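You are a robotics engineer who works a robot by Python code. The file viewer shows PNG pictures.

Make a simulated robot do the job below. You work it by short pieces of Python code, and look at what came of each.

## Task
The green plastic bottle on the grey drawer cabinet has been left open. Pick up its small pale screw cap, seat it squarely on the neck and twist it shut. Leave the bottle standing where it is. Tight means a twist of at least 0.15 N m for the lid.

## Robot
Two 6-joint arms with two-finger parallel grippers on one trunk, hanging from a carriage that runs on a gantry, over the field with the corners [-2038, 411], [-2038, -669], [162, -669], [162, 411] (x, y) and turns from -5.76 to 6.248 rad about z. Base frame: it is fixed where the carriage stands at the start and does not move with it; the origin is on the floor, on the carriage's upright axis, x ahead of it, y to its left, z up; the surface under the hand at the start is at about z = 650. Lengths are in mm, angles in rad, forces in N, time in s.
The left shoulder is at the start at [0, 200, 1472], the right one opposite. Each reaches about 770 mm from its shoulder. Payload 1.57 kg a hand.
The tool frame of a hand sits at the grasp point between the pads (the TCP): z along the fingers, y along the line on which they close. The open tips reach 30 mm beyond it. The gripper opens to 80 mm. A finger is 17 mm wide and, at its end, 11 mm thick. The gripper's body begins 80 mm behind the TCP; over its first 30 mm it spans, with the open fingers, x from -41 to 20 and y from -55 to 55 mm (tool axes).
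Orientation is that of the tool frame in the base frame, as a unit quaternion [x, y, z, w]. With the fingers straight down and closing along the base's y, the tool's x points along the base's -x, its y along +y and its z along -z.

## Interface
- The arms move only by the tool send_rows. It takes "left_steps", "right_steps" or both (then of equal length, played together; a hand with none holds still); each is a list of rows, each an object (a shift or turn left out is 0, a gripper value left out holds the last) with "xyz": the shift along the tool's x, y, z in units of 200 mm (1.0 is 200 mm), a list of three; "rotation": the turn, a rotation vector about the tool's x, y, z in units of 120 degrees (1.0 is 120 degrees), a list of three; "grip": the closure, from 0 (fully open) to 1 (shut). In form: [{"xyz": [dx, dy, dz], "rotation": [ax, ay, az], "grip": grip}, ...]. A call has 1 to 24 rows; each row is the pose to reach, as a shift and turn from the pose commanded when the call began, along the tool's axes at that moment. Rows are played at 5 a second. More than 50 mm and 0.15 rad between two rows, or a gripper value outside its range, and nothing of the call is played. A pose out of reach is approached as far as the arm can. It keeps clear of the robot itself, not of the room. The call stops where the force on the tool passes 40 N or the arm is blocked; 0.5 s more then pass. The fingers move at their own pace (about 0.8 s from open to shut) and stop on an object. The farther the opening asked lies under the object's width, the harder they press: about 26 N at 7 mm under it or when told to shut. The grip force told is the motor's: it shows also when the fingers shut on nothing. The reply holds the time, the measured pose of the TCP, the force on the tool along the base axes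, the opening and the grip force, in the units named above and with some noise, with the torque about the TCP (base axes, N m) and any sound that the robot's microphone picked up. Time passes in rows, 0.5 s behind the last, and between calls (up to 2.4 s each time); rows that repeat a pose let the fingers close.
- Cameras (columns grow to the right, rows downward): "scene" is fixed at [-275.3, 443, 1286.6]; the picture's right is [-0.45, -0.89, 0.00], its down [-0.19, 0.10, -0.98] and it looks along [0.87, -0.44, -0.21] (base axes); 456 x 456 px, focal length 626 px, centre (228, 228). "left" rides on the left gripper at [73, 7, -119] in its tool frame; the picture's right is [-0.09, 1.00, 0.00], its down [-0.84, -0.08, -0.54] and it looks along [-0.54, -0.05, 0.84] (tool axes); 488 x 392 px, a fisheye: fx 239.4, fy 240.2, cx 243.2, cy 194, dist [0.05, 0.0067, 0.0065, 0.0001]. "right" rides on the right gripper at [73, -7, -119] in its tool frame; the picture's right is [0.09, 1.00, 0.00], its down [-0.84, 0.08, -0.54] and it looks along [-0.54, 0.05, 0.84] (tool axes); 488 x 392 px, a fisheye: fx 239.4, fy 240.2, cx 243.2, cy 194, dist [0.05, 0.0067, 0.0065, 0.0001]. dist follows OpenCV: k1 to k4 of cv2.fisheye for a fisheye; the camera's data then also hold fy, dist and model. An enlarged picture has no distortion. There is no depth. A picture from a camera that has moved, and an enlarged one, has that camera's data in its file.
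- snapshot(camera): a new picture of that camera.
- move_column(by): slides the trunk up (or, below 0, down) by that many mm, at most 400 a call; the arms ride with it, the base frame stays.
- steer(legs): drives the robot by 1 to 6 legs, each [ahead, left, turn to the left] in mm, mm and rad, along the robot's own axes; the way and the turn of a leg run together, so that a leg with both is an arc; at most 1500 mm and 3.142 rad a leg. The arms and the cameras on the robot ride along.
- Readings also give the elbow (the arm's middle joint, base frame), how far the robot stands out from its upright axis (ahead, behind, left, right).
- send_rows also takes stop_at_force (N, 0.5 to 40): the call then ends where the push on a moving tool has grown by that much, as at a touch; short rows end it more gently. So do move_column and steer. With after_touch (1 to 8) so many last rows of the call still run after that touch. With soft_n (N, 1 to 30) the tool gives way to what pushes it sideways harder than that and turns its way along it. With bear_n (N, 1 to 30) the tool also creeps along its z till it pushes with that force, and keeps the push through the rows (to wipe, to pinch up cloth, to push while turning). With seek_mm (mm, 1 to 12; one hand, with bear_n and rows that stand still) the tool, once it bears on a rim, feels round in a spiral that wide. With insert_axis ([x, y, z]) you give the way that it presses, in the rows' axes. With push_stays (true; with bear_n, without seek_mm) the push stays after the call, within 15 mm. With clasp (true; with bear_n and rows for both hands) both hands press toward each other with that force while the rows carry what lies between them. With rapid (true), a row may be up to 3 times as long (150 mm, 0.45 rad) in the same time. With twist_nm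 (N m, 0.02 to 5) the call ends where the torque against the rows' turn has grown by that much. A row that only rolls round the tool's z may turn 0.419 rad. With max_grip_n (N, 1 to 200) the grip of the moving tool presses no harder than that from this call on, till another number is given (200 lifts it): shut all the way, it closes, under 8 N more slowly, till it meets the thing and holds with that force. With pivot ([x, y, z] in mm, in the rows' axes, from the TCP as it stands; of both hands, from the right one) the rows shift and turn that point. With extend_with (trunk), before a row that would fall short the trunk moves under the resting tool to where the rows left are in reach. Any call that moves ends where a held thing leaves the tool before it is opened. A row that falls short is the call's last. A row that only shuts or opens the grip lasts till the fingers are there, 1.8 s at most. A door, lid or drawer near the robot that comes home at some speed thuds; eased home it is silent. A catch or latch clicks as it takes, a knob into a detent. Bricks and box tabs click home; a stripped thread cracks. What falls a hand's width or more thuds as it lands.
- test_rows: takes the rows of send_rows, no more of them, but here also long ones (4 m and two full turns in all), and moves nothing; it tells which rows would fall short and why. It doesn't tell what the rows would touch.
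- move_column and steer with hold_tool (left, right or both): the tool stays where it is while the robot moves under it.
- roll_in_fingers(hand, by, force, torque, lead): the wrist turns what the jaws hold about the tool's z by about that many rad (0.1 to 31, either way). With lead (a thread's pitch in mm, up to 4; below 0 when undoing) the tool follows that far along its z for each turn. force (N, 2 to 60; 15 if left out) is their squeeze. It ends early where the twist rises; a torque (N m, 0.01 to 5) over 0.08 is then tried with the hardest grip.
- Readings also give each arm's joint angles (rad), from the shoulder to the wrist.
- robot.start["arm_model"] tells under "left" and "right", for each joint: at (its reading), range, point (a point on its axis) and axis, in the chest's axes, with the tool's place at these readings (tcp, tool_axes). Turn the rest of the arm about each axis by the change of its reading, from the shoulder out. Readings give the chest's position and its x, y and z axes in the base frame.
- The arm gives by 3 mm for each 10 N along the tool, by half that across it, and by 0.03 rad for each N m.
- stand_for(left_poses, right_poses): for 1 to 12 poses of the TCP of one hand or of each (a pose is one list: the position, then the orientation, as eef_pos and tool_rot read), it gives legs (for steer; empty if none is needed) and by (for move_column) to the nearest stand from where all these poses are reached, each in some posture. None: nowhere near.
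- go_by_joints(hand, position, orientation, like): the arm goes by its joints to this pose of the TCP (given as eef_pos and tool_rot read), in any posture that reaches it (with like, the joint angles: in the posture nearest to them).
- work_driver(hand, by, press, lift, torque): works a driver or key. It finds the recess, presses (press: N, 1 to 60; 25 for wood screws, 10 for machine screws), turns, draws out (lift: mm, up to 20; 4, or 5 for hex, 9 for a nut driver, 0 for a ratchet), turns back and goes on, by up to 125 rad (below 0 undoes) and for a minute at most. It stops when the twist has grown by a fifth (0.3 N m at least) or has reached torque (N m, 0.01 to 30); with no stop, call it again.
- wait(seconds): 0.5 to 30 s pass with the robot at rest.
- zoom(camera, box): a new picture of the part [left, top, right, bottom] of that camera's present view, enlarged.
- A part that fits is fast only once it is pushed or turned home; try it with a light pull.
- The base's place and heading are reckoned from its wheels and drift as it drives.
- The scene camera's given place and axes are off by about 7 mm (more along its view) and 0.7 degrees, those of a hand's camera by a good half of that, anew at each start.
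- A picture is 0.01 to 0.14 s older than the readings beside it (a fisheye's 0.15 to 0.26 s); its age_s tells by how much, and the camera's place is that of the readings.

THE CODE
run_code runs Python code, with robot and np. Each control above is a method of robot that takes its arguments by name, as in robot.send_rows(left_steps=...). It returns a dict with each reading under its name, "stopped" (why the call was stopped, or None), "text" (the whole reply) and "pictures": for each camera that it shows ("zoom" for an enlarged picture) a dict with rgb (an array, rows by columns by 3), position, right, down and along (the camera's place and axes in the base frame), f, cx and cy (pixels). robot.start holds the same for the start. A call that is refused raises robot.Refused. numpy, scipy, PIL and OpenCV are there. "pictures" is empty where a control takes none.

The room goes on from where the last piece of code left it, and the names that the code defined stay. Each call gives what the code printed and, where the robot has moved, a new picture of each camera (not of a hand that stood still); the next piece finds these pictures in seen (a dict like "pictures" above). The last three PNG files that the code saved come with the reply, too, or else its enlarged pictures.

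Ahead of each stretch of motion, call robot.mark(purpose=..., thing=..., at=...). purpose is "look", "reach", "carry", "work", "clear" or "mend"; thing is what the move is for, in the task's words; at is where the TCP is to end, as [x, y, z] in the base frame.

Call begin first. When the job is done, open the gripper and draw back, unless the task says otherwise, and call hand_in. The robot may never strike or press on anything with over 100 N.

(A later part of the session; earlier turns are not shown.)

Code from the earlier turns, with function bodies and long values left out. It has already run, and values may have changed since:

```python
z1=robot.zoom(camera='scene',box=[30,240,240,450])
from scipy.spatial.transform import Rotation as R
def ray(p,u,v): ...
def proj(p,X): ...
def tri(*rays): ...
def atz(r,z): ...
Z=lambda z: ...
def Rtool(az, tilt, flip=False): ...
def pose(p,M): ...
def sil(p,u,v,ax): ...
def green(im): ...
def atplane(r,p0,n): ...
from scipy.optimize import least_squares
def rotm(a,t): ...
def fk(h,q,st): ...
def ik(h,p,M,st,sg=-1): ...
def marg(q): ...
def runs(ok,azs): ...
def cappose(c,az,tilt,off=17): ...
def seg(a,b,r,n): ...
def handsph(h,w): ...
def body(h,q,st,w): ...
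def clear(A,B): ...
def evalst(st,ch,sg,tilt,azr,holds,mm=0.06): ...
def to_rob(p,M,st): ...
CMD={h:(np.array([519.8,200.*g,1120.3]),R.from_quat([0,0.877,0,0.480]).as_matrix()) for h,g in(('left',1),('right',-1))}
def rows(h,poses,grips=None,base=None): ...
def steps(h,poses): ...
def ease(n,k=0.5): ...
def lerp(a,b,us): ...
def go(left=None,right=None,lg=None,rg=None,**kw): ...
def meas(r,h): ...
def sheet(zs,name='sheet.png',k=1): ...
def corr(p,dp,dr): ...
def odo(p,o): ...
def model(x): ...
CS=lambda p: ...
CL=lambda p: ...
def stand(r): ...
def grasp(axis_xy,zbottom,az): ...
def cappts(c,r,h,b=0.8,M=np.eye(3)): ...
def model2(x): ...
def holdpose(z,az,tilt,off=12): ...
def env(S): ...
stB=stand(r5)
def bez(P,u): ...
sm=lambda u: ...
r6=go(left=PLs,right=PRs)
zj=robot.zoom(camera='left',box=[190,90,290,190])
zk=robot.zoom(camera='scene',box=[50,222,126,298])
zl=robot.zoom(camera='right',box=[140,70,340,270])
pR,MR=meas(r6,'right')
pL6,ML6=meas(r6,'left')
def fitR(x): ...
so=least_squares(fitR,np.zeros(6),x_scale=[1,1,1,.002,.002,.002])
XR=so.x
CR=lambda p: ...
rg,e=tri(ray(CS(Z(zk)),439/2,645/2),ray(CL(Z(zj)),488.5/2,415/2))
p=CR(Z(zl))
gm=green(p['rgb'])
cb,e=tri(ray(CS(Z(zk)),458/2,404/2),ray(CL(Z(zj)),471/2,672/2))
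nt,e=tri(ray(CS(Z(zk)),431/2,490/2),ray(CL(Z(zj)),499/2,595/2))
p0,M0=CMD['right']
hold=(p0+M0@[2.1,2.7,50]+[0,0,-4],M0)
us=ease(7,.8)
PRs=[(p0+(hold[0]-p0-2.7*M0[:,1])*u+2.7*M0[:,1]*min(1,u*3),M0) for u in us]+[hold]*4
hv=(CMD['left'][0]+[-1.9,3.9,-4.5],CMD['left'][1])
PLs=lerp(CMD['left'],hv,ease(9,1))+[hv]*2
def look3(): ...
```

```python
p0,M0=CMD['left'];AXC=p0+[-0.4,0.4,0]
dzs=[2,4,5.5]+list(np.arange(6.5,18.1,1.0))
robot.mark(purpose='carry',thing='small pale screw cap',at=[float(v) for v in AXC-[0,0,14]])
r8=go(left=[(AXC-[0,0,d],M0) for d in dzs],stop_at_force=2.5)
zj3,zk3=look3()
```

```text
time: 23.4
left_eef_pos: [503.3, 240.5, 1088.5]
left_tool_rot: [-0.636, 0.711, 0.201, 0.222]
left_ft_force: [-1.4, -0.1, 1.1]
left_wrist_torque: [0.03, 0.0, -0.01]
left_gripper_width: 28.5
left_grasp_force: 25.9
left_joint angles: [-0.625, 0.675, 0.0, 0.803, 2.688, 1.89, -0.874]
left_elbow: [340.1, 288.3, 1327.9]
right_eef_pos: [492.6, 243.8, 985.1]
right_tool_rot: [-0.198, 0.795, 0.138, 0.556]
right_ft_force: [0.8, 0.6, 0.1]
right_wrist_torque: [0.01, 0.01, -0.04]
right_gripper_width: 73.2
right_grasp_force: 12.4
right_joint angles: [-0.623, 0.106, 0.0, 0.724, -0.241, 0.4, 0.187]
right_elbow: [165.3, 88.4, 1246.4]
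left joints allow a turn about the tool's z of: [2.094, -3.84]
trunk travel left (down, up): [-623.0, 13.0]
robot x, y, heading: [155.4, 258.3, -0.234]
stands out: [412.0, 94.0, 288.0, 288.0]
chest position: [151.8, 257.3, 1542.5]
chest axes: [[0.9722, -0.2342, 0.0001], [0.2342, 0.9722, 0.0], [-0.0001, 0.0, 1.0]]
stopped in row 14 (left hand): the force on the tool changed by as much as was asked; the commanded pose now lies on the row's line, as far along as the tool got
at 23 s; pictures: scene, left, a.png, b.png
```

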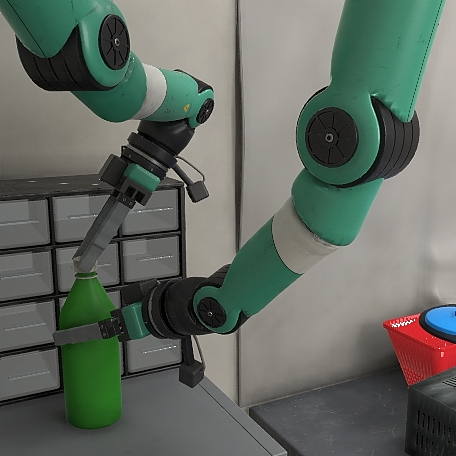

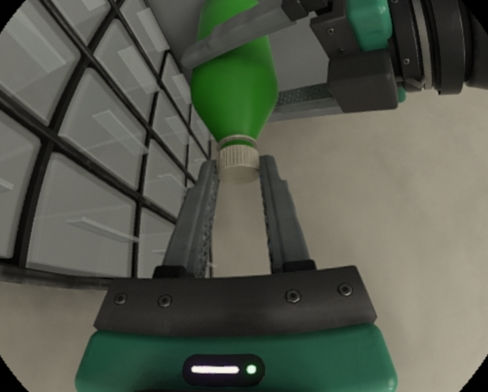

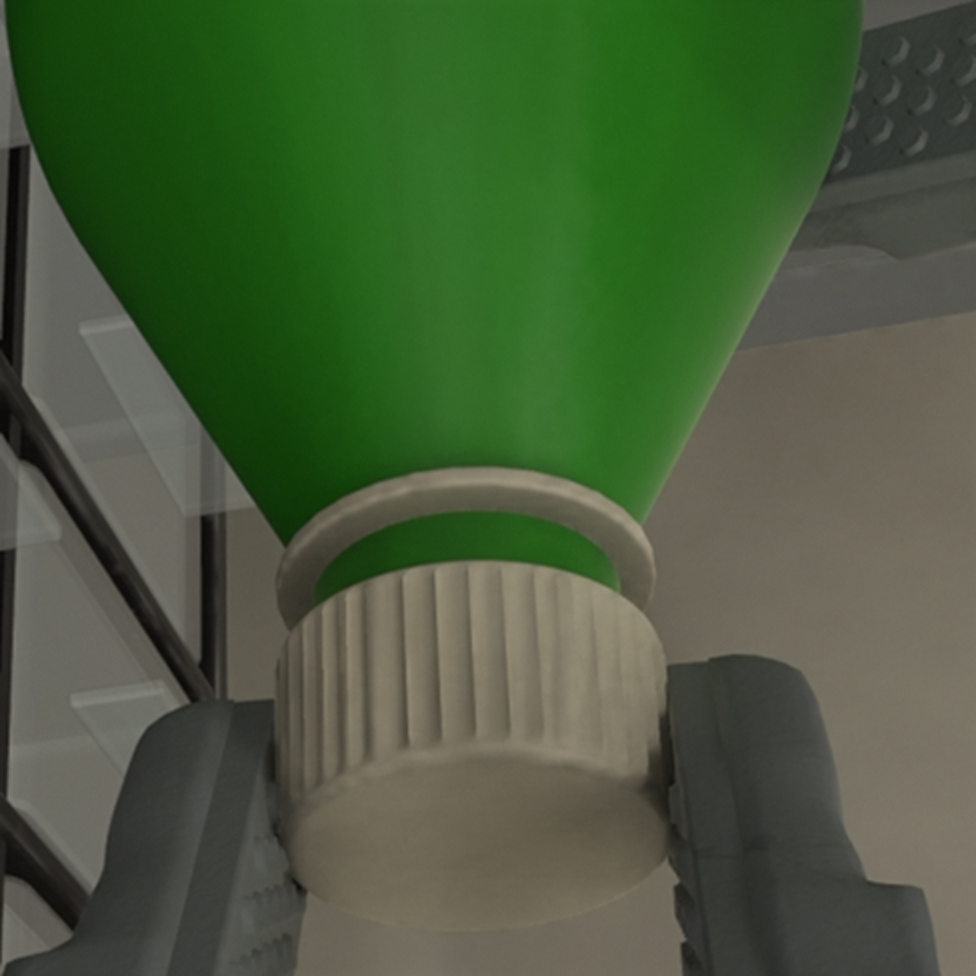

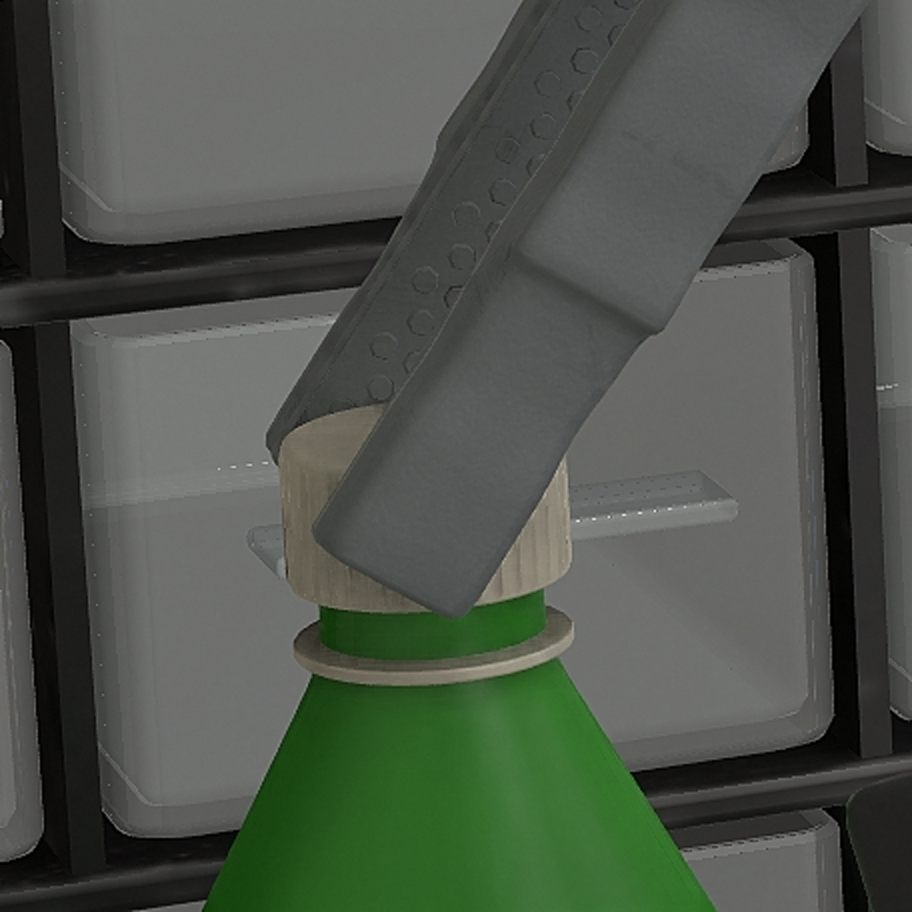

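```python
CMD['left']=(np.r_[AXC[:2],1088.2],M0)
OFF=9.4
AX=AXC[:2]+OFF*np.array([np.cos(np.radians(84)),np.sin(np.radians(84))])
def on(az,z,d=(0,0)):
    a=np.radians(az);return np.r_[AX+d-OFF*np.array([np.cos(a),np.sin(a)]),z],Rtool(az,35)
us=ease(15,.5)
P=[on(84-94*u,1088.2-0.9*min(1,u*10)-0.7*u) for u in us];P+=[P[-1]]
print(AX,steps('left',P).max(0),[round(marg(ik('left',*p,stB,1)),2) for p in P])
t=robot.test_rows(left_steps=rows('left',P))['text'];print(t)
if 'every row' in t:
    robot.mark(purpose='work',thing='small pale screw cap',at=[float(v) for v in P[-1][0]])
    r9=go(left=P,twist_nm=0.2)
    zj4,zk4=look3()
```

```text
[502.928 250.314] [1.284 0.137] [np.float64(0.1), np.float64(0.1), np.float64(0.11), np.float64(0.12), np.float64(0.14), np.float64(0.18), np.float64(0.22), np.float64(0.27), np.float64(0.33), np.float64(0.3), np.float64(0.26), np.float64(0.22), np.float64(0.17), np.float64(0.12), np.float64(0.08), np.float64(0.08)]
every row is in reach
time: 26.8
left_eef_pos: [493.8, 249.6, 1087.1]
left_tool_rot: [0.084, 0.95, -0.026, 0.3]
left_ft_force: [0.2, 1.8, -0.2]
left_wrist_torque: [0.07, -0.03, 0.05]
left_gripper_width: 28.5
left_grasp_force: 26.4
left_joint angles: [-0.578, -0.079, 0.0, 1.929, 2.786, 1.353, -2.517]
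left_elbow: [204.9, 445.9, 1239.7]
right_eef_pos: [491.9, 243.4, 985.0]
right_tool_rot: [-0.196, 0.795, 0.137, 0.557]
right_ft_force: [-1.2, -2.3, 0.8]
right_wrist_torque: [0.11, -0.01, -0.06]
right_gripper_width: 73.2
right_grasp_force: 12.9
right_joint angles: [-0.623, 0.105, 0.0, 0.721, -0.239, 0.405, 0.187]
right_elbow: [165.3, 88.4, 1246.4]
left joints allow a turn about the tool's z of: [0.349, -5.411]
trunk travel left (down, up): [-623.0, 13.0]
robot x, y, heading: [155.4, 258.2, -0.234]
stands out: [388.0, 94.0, 287.0, 288.0]
chest position: [151.7, 257.3, 1542.5]
chest axes: [[0.9722, -0.2342, 0.0], [0.2342, 0.9722, 0.0], [0.0, 0.0, 1.0]]
at 27 s; pictures: scene, left, a.png, b.png
```

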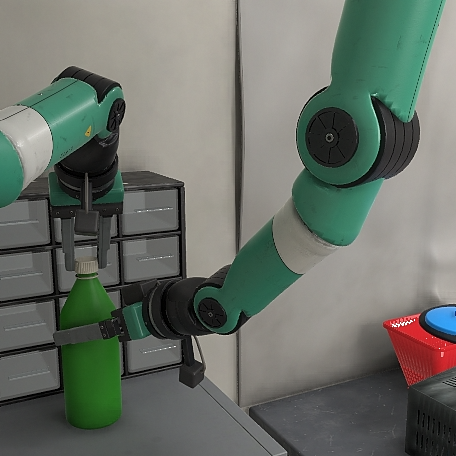

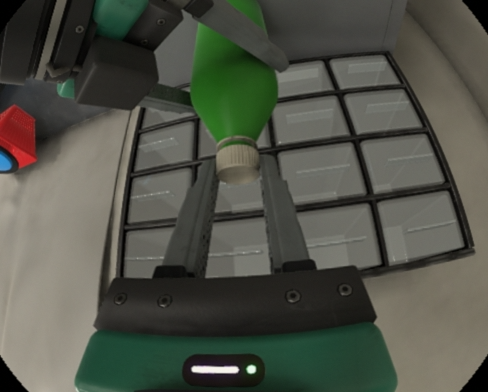

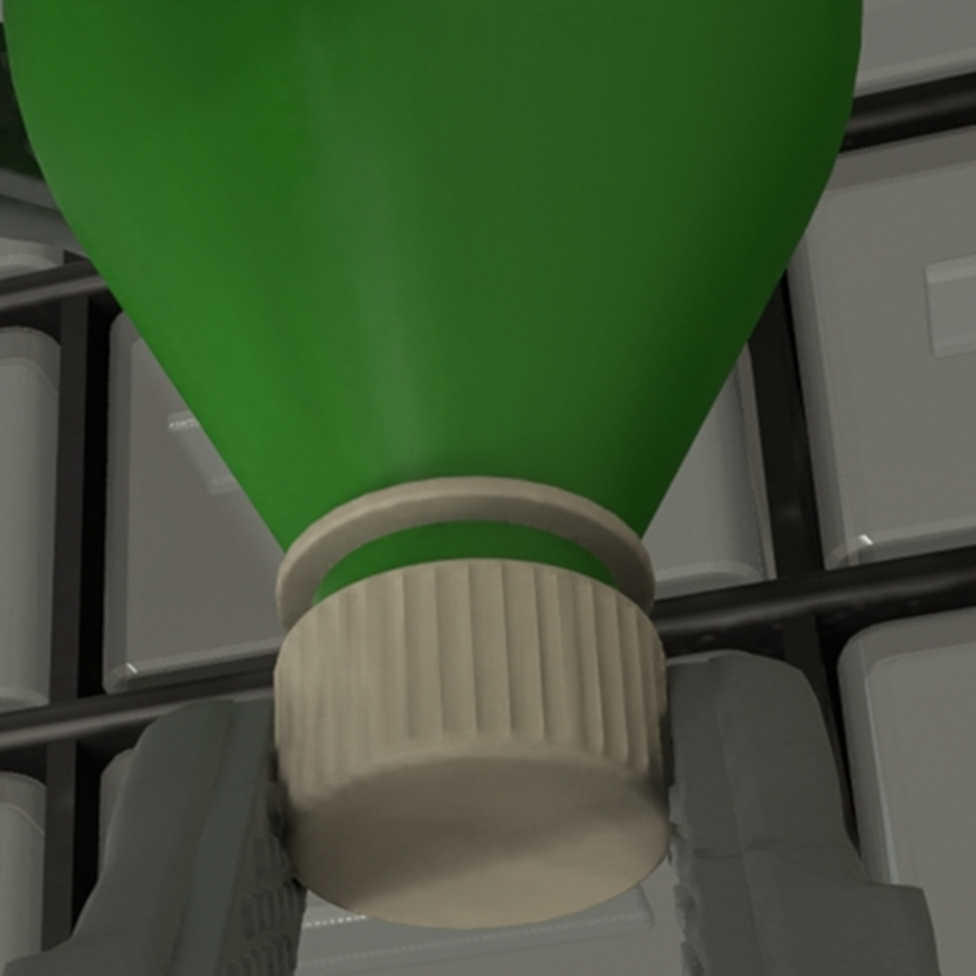

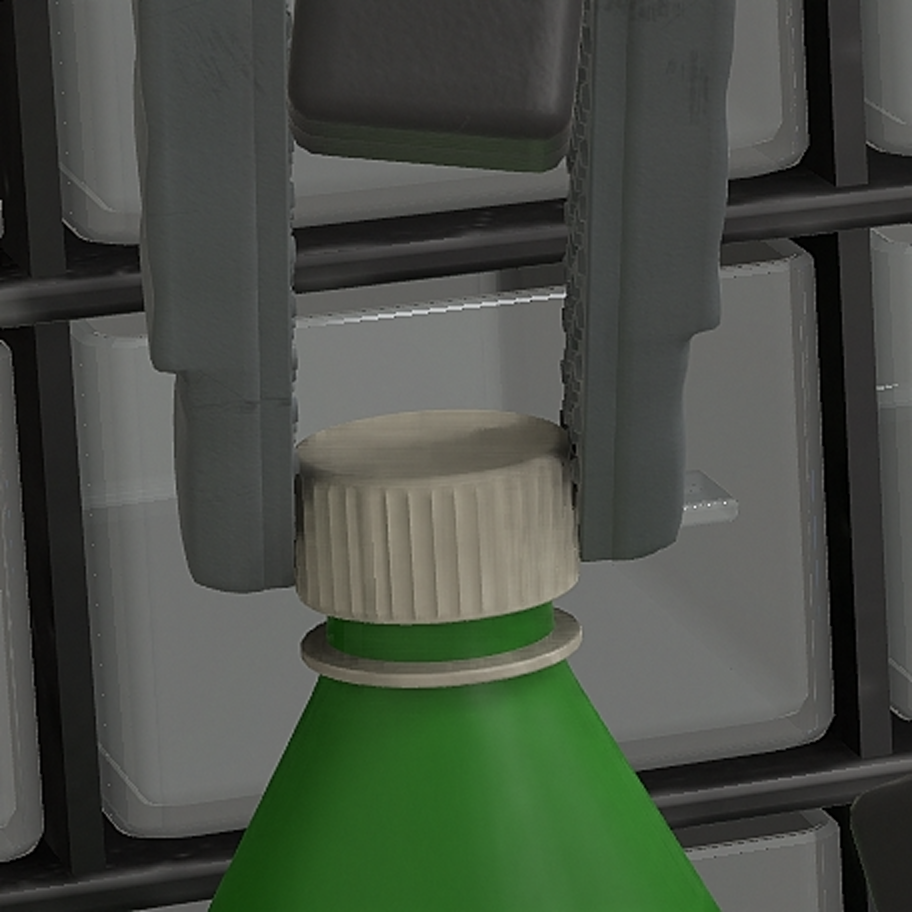

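```python
A0,A1=86,-10
def dd(az):
    u=(84-az)/94;return np.array([-0.5,-0.3])*(1-u)+np.array([0.1,0.9])*u
def regrip(z,azf=A1,a0=A0):
    cur=CMD['left'];n=max(3,int(np.ceil((a0-azf)/7.4)));us=ease(n,.25)
    P=[cur]+[on(azf+(a0-azf)*u,cur[0][2]+(z-cur[0][2])*u,dd(azf+(a0-azf)*u)) for u in us];P+=[P[-1]]
    return go(left=P,lg=[.52]*(n+1)+[1.0])
def stroke(z,n=15,tw=0.2,a0=A0,a1=A1):
    P=[on(a0+(a1-a0)*u,z-0.9*u*(a0-a1)/96,dd(a0+(a1-a0)*u)) for u in ease(n,.3)]
    return go(left=P,twist_nm=tw)
print([round(marg(ik('left',*on(a,1084),stB,1)),2) for a in(A0,A1)])
robot.mark(purpose='work',thing='small pale screw cap',at=[float(v) for v in on(A1,1085.6)[0]])
r10=regrip(1086.5)
zj5,zk5=look3()
r11=stroke(1086.5,n=16,tw=0.18)
zj6,zk6=look3()
sheet([zj5,zj6],'a.png');sheet([zk5,zk6],'b.png')
```

```text
[np.float64(0.14), np.float64(0.08)]
time: 30.9
left_eef_pos: [501.9, 239.5, 1086.6]
left_tool_rot: [-0.651, 0.697, 0.205, 0.22]
left_ft_force: [0.1, -0.5, 0.1]
left_wrist_torque: [0.0, -0.04, -0.06]
left_gripper_width: 28.6
left_grasp_force: 26.1
left_joint angles: [-0.621, 0.705, 0.0, 0.738, 2.704, 1.874, -0.82]
left_elbow: [344.1, 283.9, 1334.8]
right_eef_pos: [492.1, 243.8, 985.0]
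right_tool_rot: [-0.197, 0.795, 0.136, 0.557]
right_ft_force: [-1.2, 0.1, -0.4]
right_wrist_torque: [-0.04, -0.04, 0.02]
right_gripper_width: 73.2
right_grasp_force: 12.8
right_joint angles: [-0.623, 0.105, 0.0, 0.723, -0.239, 0.401, 0.183]
right_elbow: [165.3, 88.4, 1246.4]
left joints allow a turn about the tool's z of: [2.094, -3.84]
trunk travel left (down, up): [-623.0, 13.0]
robot x, y, heading: [155.4, 258.2, -0.234]
stands out: [417.0, 94.0, 288.0, 288.0]
chest position: [151.7, 257.4, 1542.6]
chest axes: [[0.9722, -0.2342, 0.0], [0.2342, 0.9722, 0.0], [0.0, 0.0, 1.0]]
time: 34.7
left_eef_pos: [494.2, 252.1, 1085.5]
left_tool_rot: [0.085, 0.951, -0.027, 0.298]
left_ft_force: [-0.6, -2.0, -0.2]
left_wrist_torque: [0.0, 0.04, -0.01]
left_gripper_width: 28.6
left_grasp_force: 26.6
left_joint angles: [-0.569, -0.079, 0.0, 1.925, 2.793, 1.349, -2.522]
left_elbow: [204.0, 446.5, 1238.4]
right_eef_pos: [492.5, 243.8, 985.0]
right_tool_rot: [-0.198, 0.795, 0.137, 0.557]
right_ft_force: [-0.5, -0.8, 1.5]
right_wrist_torque: [-0.08, 0.01, -0.03]
right_gripper_width: 73.2
right_grasp_force: 12.8
right_joint angles: [-0.625, 0.105, 0.0, 0.724, -0.237, 0.398, 0.183]
right_elbow: [165.3, 88.4, 1246.4]
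left joints allow a turn about the tool's z of: [0.349, -5.411]
trunk travel left (down, up): [-623.0, 13.0]
robot x, y, heading: [155.4, 258.2, -0.234]
stands out: [389.0, 94.0, 287.0, 288.0]
chest position: [151.8, 257.3, 1542.6]
chest axes: [[0.9722, -0.2342, 0.0], [0.2342, 0.9722, 0.0], [0.0, 0.0, 1.0]]
at 35 s; pictures: scene, a.png, b.png
```

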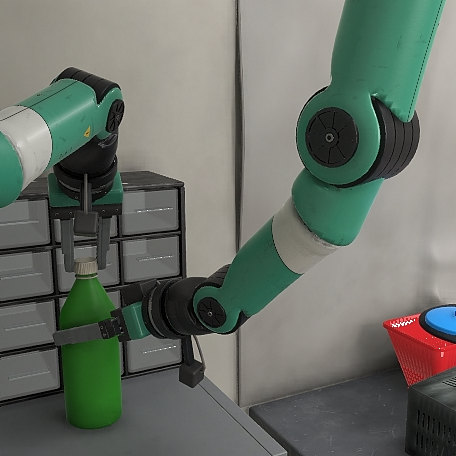

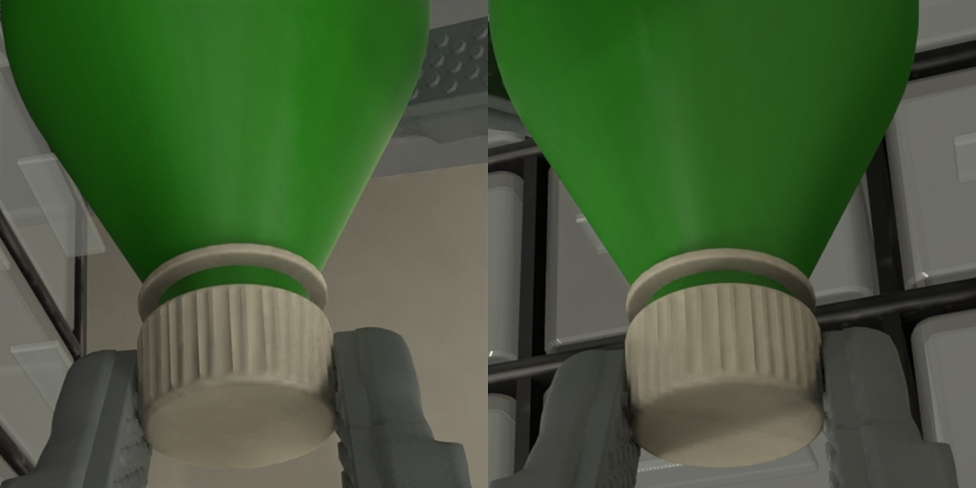

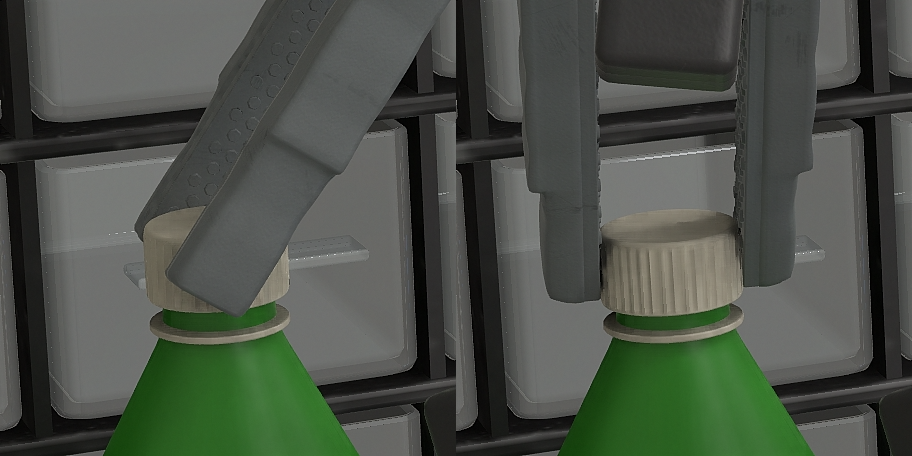

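```python
def dd(az):
    u=(84-az)/94;return np.array([-0.5,-0.2])*(1-u)+np.array([0.0,0.6])*u
r12=regrip(1086.1)
zj5,zk5=look3()
r13=stroke(1086.1,n=20,tw=0.18)
zj6,zk6=look3()
sheet([zj5,zj6],'a.png');sheet([zk5,zk6],'b.png')
```

```text
time: 38.8
left_eef_pos: [503.5, 238.1, 1088.4]
left_tool_rot: [-0.649, 0.698, 0.206, 0.22]
left_ft_force: [0.4, -0.4, 0.5]
left_wrist_torque: [0.05, 0.02, -0.01]
left_gripper_width: 28.5
left_grasp_force: 26.1
left_joint angles: [-0.621, 0.709, 0.0, 0.731, 2.704, 1.871, -0.824]
left_elbow: [346.0, 284.9, 1336.9]
right_eef_pos: [492.2, 243.7, 984.9]
right_tool_rot: [-0.199, 0.795, 0.138, 0.556]
right_ft_force: [-0.9, -0.2, -0.2]
right_wrist_torque: [-0.01, -0.02, 0.0]
right_gripper_width: 73.2
right_grasp_force: 12.6
right_joint angles: [-0.623, 0.106, 0.0, 0.723, -0.241, 0.401, 0.185]
right_elbow: [165.3, 88.4, 1246.4]
left joints allow a turn about the tool's z of: [2.094, -3.84]
trunk travel left (down, up): [-623.0, 13.0]
robot x, y, heading: [155.4, 258.2, -0.234]
stands out: [418.0, 94.0, 288.0, 288.0]
chest position: [151.7, 257.3, 1542.6]
chest axes: [[0.9722, -0.2342, 0.0], [0.2342, 0.9722, 0.0], [0.0, 0.0, 1.0]]
time: 42.5
left_eef_pos: [494.1, 247.0, 1086.3]
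left_tool_rot: [-0.129, 0.945, 0.041, 0.297]
left_ft_force: [-0.7, 1.9, -0.4]
left_wrist_torque: [0.05, 0.0, -0.28]
left_gripper_width: 28.6
left_grasp_force: 25.8
left_joint angles: [-0.71, 0.084, 0.0, 1.74, 2.574, 1.588, -2.0]
left_elbow: [233.1, 405.1, 1244.4]
right_eef_pos: [493.4, 244.5, 984.8]
right_tool_rot: [-0.199, 0.795, 0.138, 0.556]
right_ft_force: [0.8, -1.8, 0.9]
right_wrist_torque: [0.03, 0.0, 0.19]
right_gripper_width: 73.2
right_grasp_force: 12.7
right_joint angles: [-0.623, 0.108, 0.0, 0.721, -0.244, 0.4, 0.19]
right_elbow: [164.6, 86.8, 1244.9]
left joints allow a turn about the tool's z of: [0.873, -4.887]
trunk travel left (down, up): [-623.0, 13.0]
robot x, y, heading: [155.4, 258.2, -0.234]
stands out: [389.0, 94.0, 289.0, 288.0]
chest position: [151.8, 257.3, 1542.6]
chest axes: [[0.9722, -0.2342, 0.0001], [0.2342, 0.9722, 0.0], [-0.0001, 0.0, 1.0]]
stopped in row 15 (left hand): the torque grew by the amount asked; the commanded pose is now the measured one
at 42 s; pictures: scene, left, a.png, b.png
```

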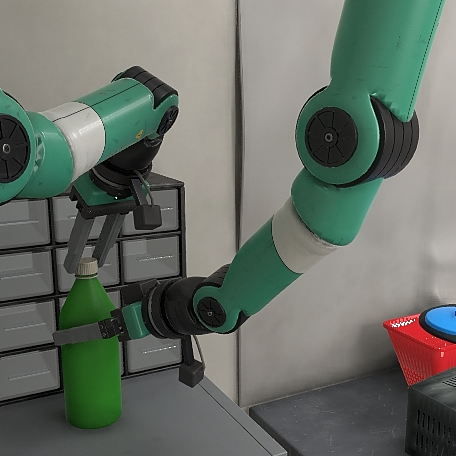

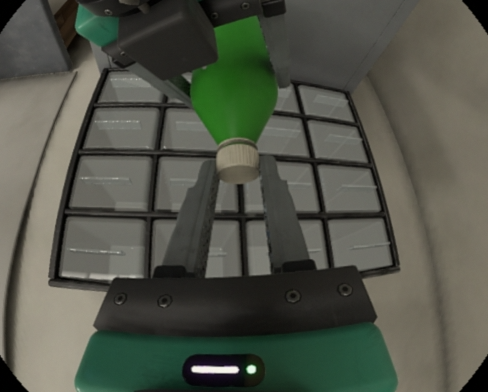

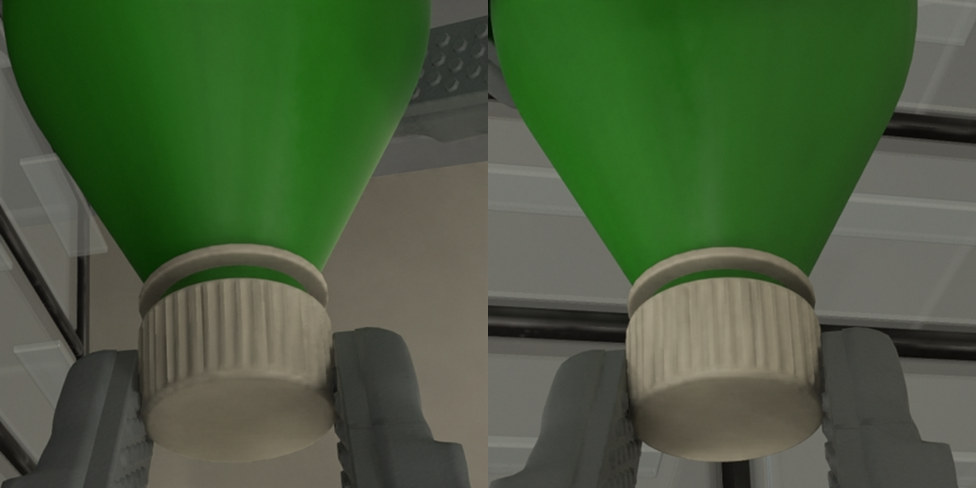

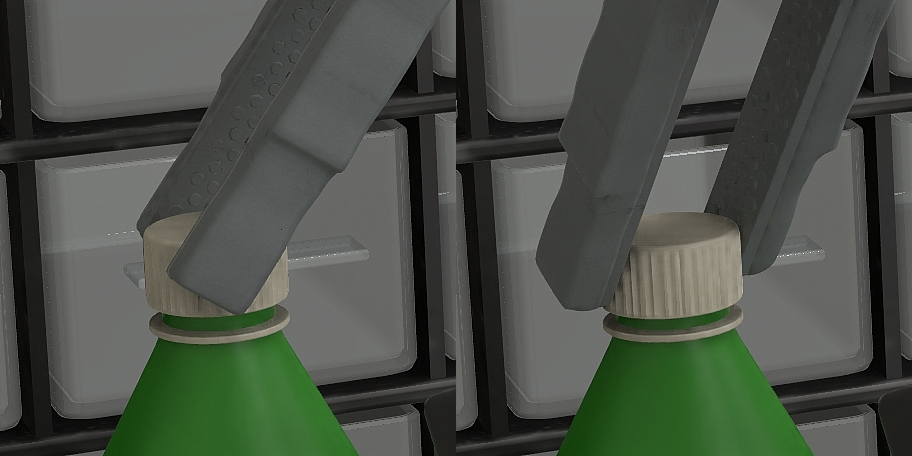

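```python
r=robot.snapshot(camera='scene');print(r.keys());print(r['text'])
print(zj6.keys())
p,M=meas(r13,'left');print(np.degrees(np.arctan2(M[1,2],M[0,2])))
sheet([zk6],'b.png',2)
```

```text
dict_keys(['stopped', 'text', 'taken', 'pictures'])
taken
dict_keys(['stopped', 'text', '4.55 times; it has an f, cx and cy of its own', 'pictures'])
15.633123965213088
at 42 s; pictures: b.png
```

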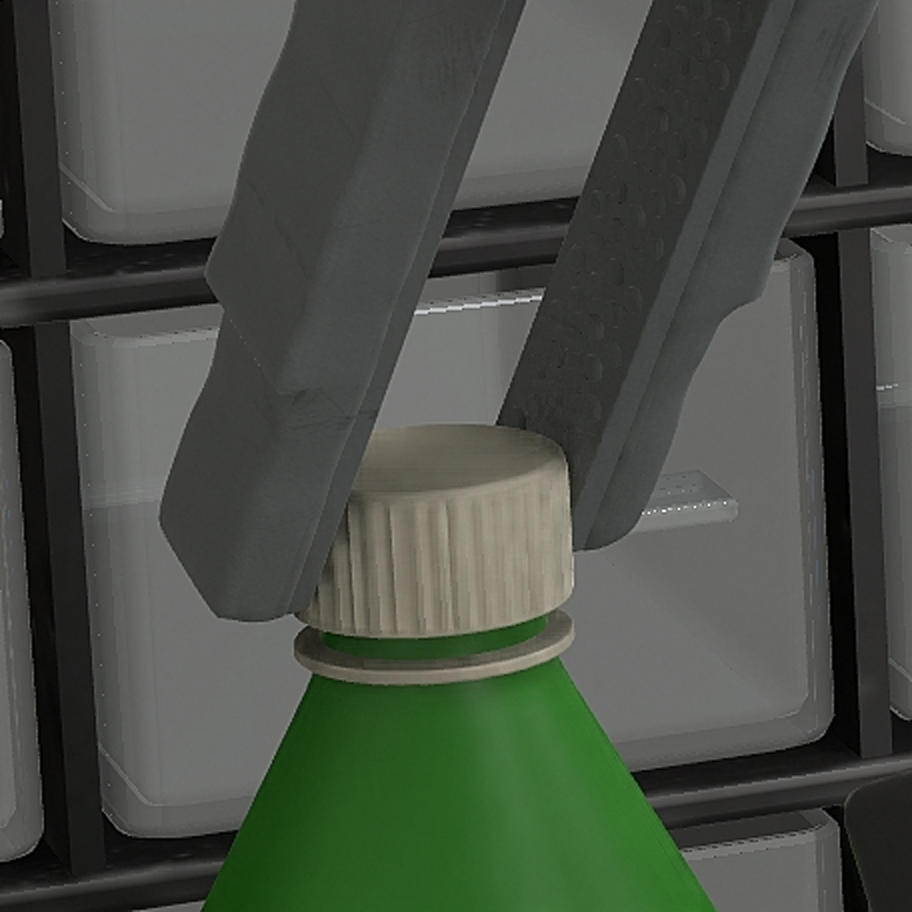

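```python
def snug(deg,n=3):
    p,M=CMD['left'];a=np.arctan2(M[1,2],M[0,2]);c=p+OFF*np.array([np.cos(a),np.sin(a),0]);P=[]
    for u in np.arange(1,n+1)/n:
        C=rotm([0,0,1],-np.radians(deg)*u);P.append((c+C@(p-c),C@M))
    return go(left=P)
r14=snug(3.5)
zj7,zk7=look3()
sheet([zj6,zj7],'a.png');sheet([zk6,zk7],'b.png')
```

```text
time: 43.4
left_eef_pos: [494.2, 246.7, 1086.4]
left_tool_rot: [-0.108, 0.948, 0.032, 0.298]
left_ft_force: [0.8, -1.6, 2.6]
left_wrist_torque: [0.01, -0.03, 0.24]
left_gripper_width: 28.7
left_grasp_force: 26.0
left_joint angles: [-0.703, 0.065, 0.0, 1.765, 2.59, 1.56, -2.046]
left_elbow: [228.2, 405.9, 1246.3]
right_eef_pos: [492.3, 243.8, 984.4]
right_tool_rot: [-0.194, 0.797, 0.132, 0.557]
right_ft_force: [-1.1, 0.9, -0.8]
right_wrist_torque: [-0.03, -0.07, -0.26]
right_gripper_width: 73.2
right_grasp_force: 13.4
right_joint angles: [-0.63, 0.105, 0.0, 0.728, -0.195, 0.391, 0.148]
right_elbow: [165.4, 89.9, 1246.6]
left joints allow a turn about the tool's z of: [0.873, -5.061]
trunk travel left (down, up): [-623.0, 13.0]
robot x, y, heading: [155.4, 258.2, -0.234]
stands out: [390.0, 94.0, 289.0, 288.0]
chest position: [151.8, 257.4, 1542.6]
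chest axes: [[0.9722, -0.2342, 0.0], [0.2342, 0.9722, 0.0001], [-0.0001, 0.0, 1.0]]
at 43 s; pictures: scene, a.png, b.png
```

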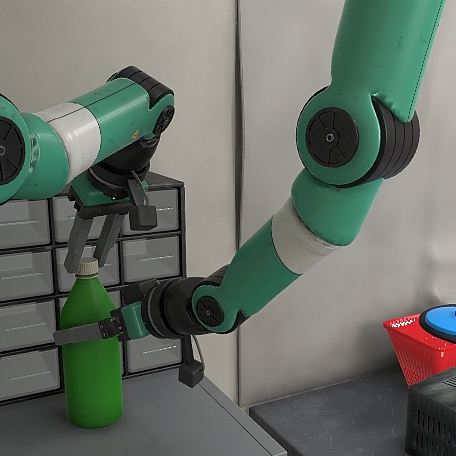

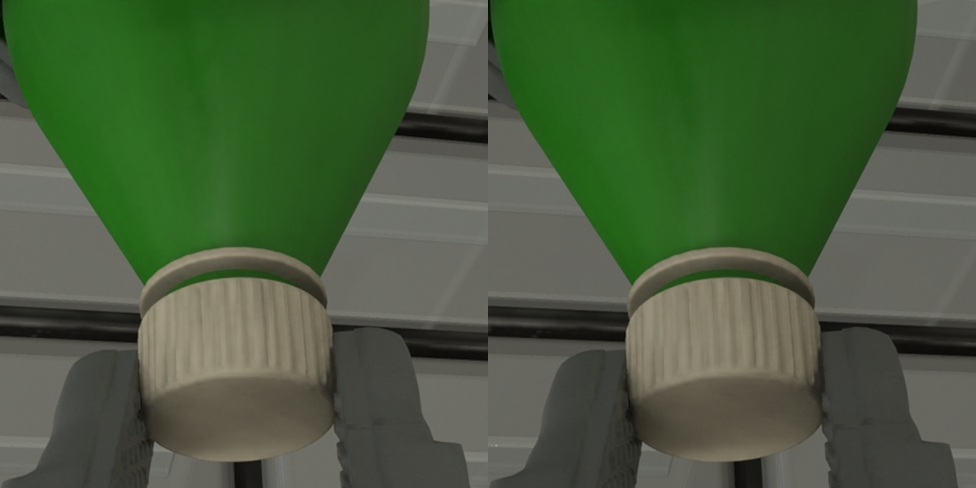

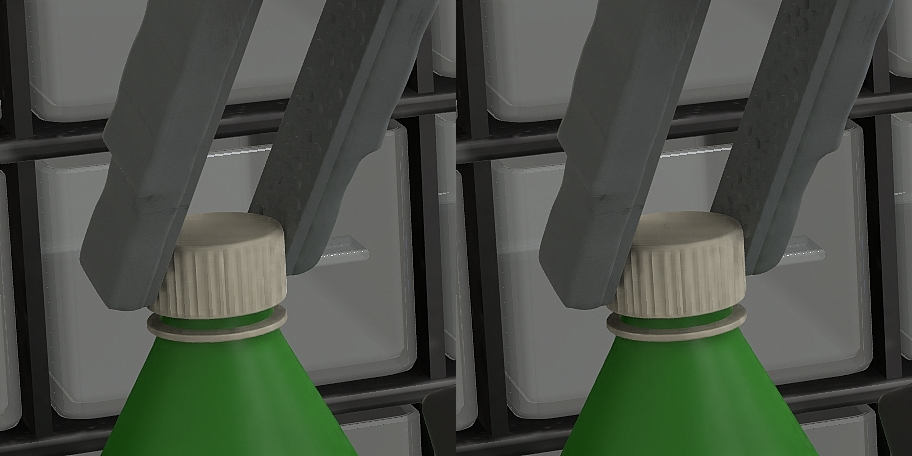

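```python
pl,Ml=CMD['left'];pr,Mr=CMD['right']
endL=(pl+np.array([-75,-17,45.]),Ml);endR=(pr-95*Mr[:,2],Mr)
PLs=[CMD['left']]+[(bez([pl,pl-35*Ml[:,2],endL[0]],u),Ml) for u in ease(10,.8)]
PRs=[CMD['right']]*3+lerp(CMD['right'],endR,ease(8,.9))
for a,b in zip(PLs,PRs):
    ql=ik('left',*a,stB,1);qr=ik('right',*b,stB,1);print(round(marg(ql),2),qr[4:6].round(2),round(clear(body('left',ql,stB,45),body('right',qr,stB,80))))
lg=[.45]+[.2]*2+[0]*8;rg=[.125]+[0]*10
t=robot.test_rows(left_steps=rows('left',PLs,lg),right_steps=rows('right',PRs,rg))['text'];print(t)
if 'every row' in t:
    robot.mark(purpose='clear',thing='green plastic bottle',at=[float(v) for v in endL[0]])
    r15=go(left=PLs,right=PRs,lg=lg,rg=rg)
    a=robot.zoom(camera='scene',box=[50,222,126,298]);b=robot.zoom(camera='scene',box=[30,240,240,450]);c=robot.zoom(camera='right',box=[200,170,280,250])
    sheet([a],'a.png',2);sheet([z1,b],'b.png');sheet([c],'c.png')
```

```text
0.27 [-0.25  0.4 ] 63
0.27 [-0.25  0.4 ] 62
0.27 [-0.25  0.4 ] 62
0.28 [-0.27  0.38] 63
0.29 [-0.31  0.34] 67
0.3 [-0.37  0.3 ] 71
0.26 [-0.46  0.28] 76
0.22 [-0.55  0.26] 79
0.19 [-0.63  0.25] 81
0.16 [-0.69  0.25] 82
0.14 [-0.72  0.25] 82
every row is in reach
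time: 46.4
left_eef_pos: [419.3, 230.6, 1132.7]
left_tool_rot: [-0.105, 0.948, 0.032, 0.298]
left_ft_force: [-0.6, 0.4, -0.2]
left_wrist_torque: [-0.01, 0.0, 0.05]
left_gripper_width: 79.4
left_grasp_force: 0.1
left_joint angles: [-0.967, 0.023, 0.0, 2.012, 2.51, 1.864, -1.96]
left_elbow: [211.6, 413.2, 1238.6]
right_eef_pos: [412.5, 201.2, 1019.4]
right_tool_rot: [-0.196, 0.796, 0.135, 0.556]
right_ft_force: [-0.7, -0.7, 0.4]
right_wrist_torque: [-0.02, 0.03, -0.02]
right_gripper_width: 79.9
right_grasp_force: 0.1
right_joint angles: [-0.565, -0.3, 0.0, 1.335, -0.67, 0.229, 0.602]
right_elbow: [48.0, 44.8, 1244.3]
left joints allow a turn about the tool's z of: [1.047, -4.887]
right joints allow a turn about the tool's z of: [2.443, -3.665]
trunk travel left (down, up): [-623.0, 13.0]
robot x, y, heading: [155.4, 258.2, -0.234]
stands out: [324.0, 123.0, 287.0, 298.0]
chest position: [151.7, 257.3, 1542.6]
chest axes: [[0.9722, -0.2342, 0.0], [0.2342, 0.9722, 0.0], [0.0, 0.0, 1.0]]
at 46 s; pictures: scene, right, left, a.png, b.png, c.png
```

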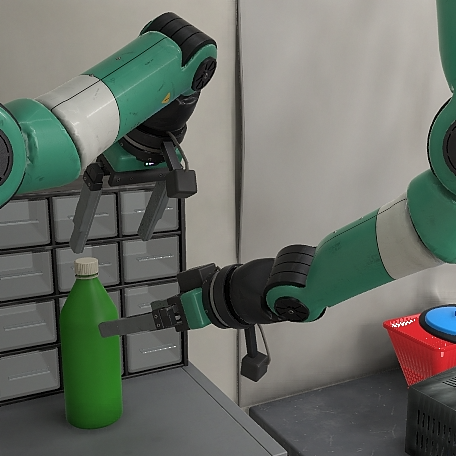

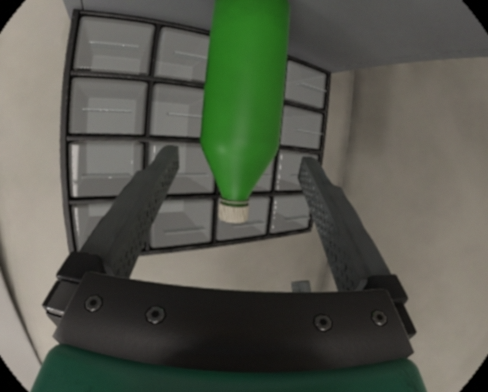

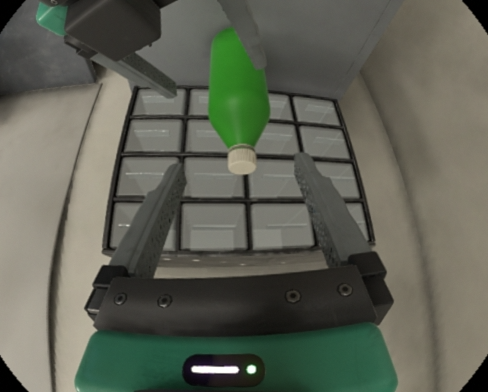

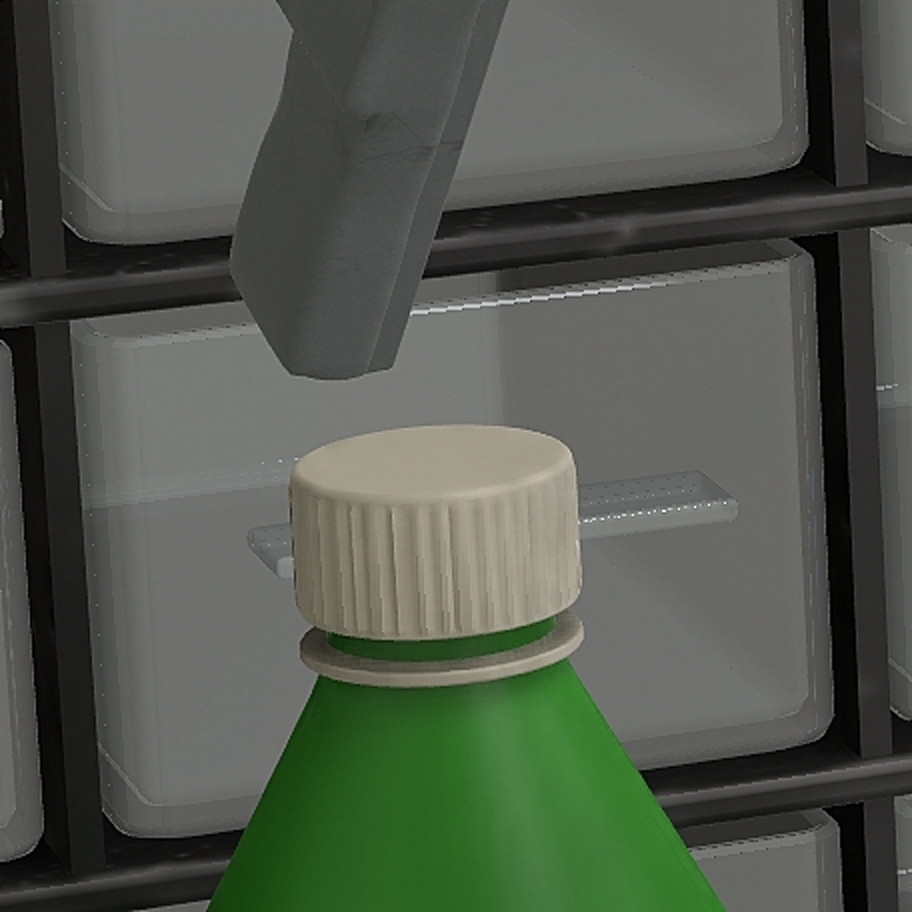

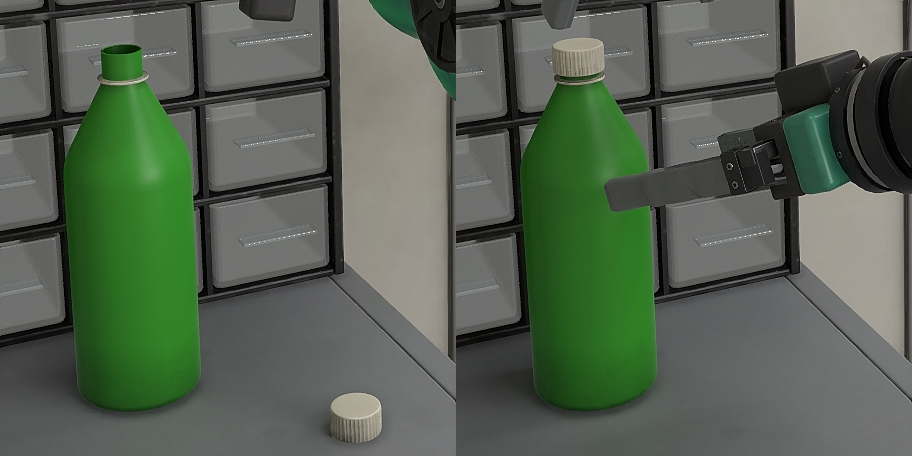

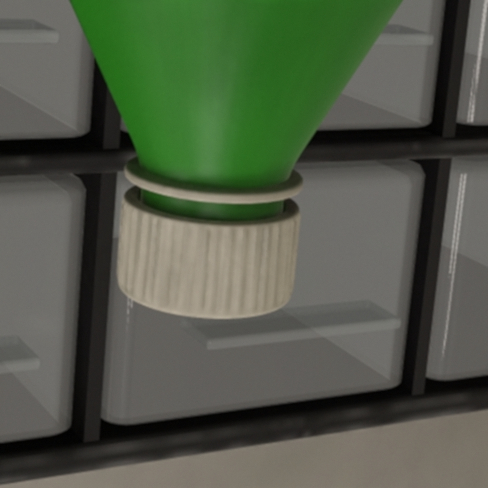

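Request:
hand_in()

```text
Handed in.
```

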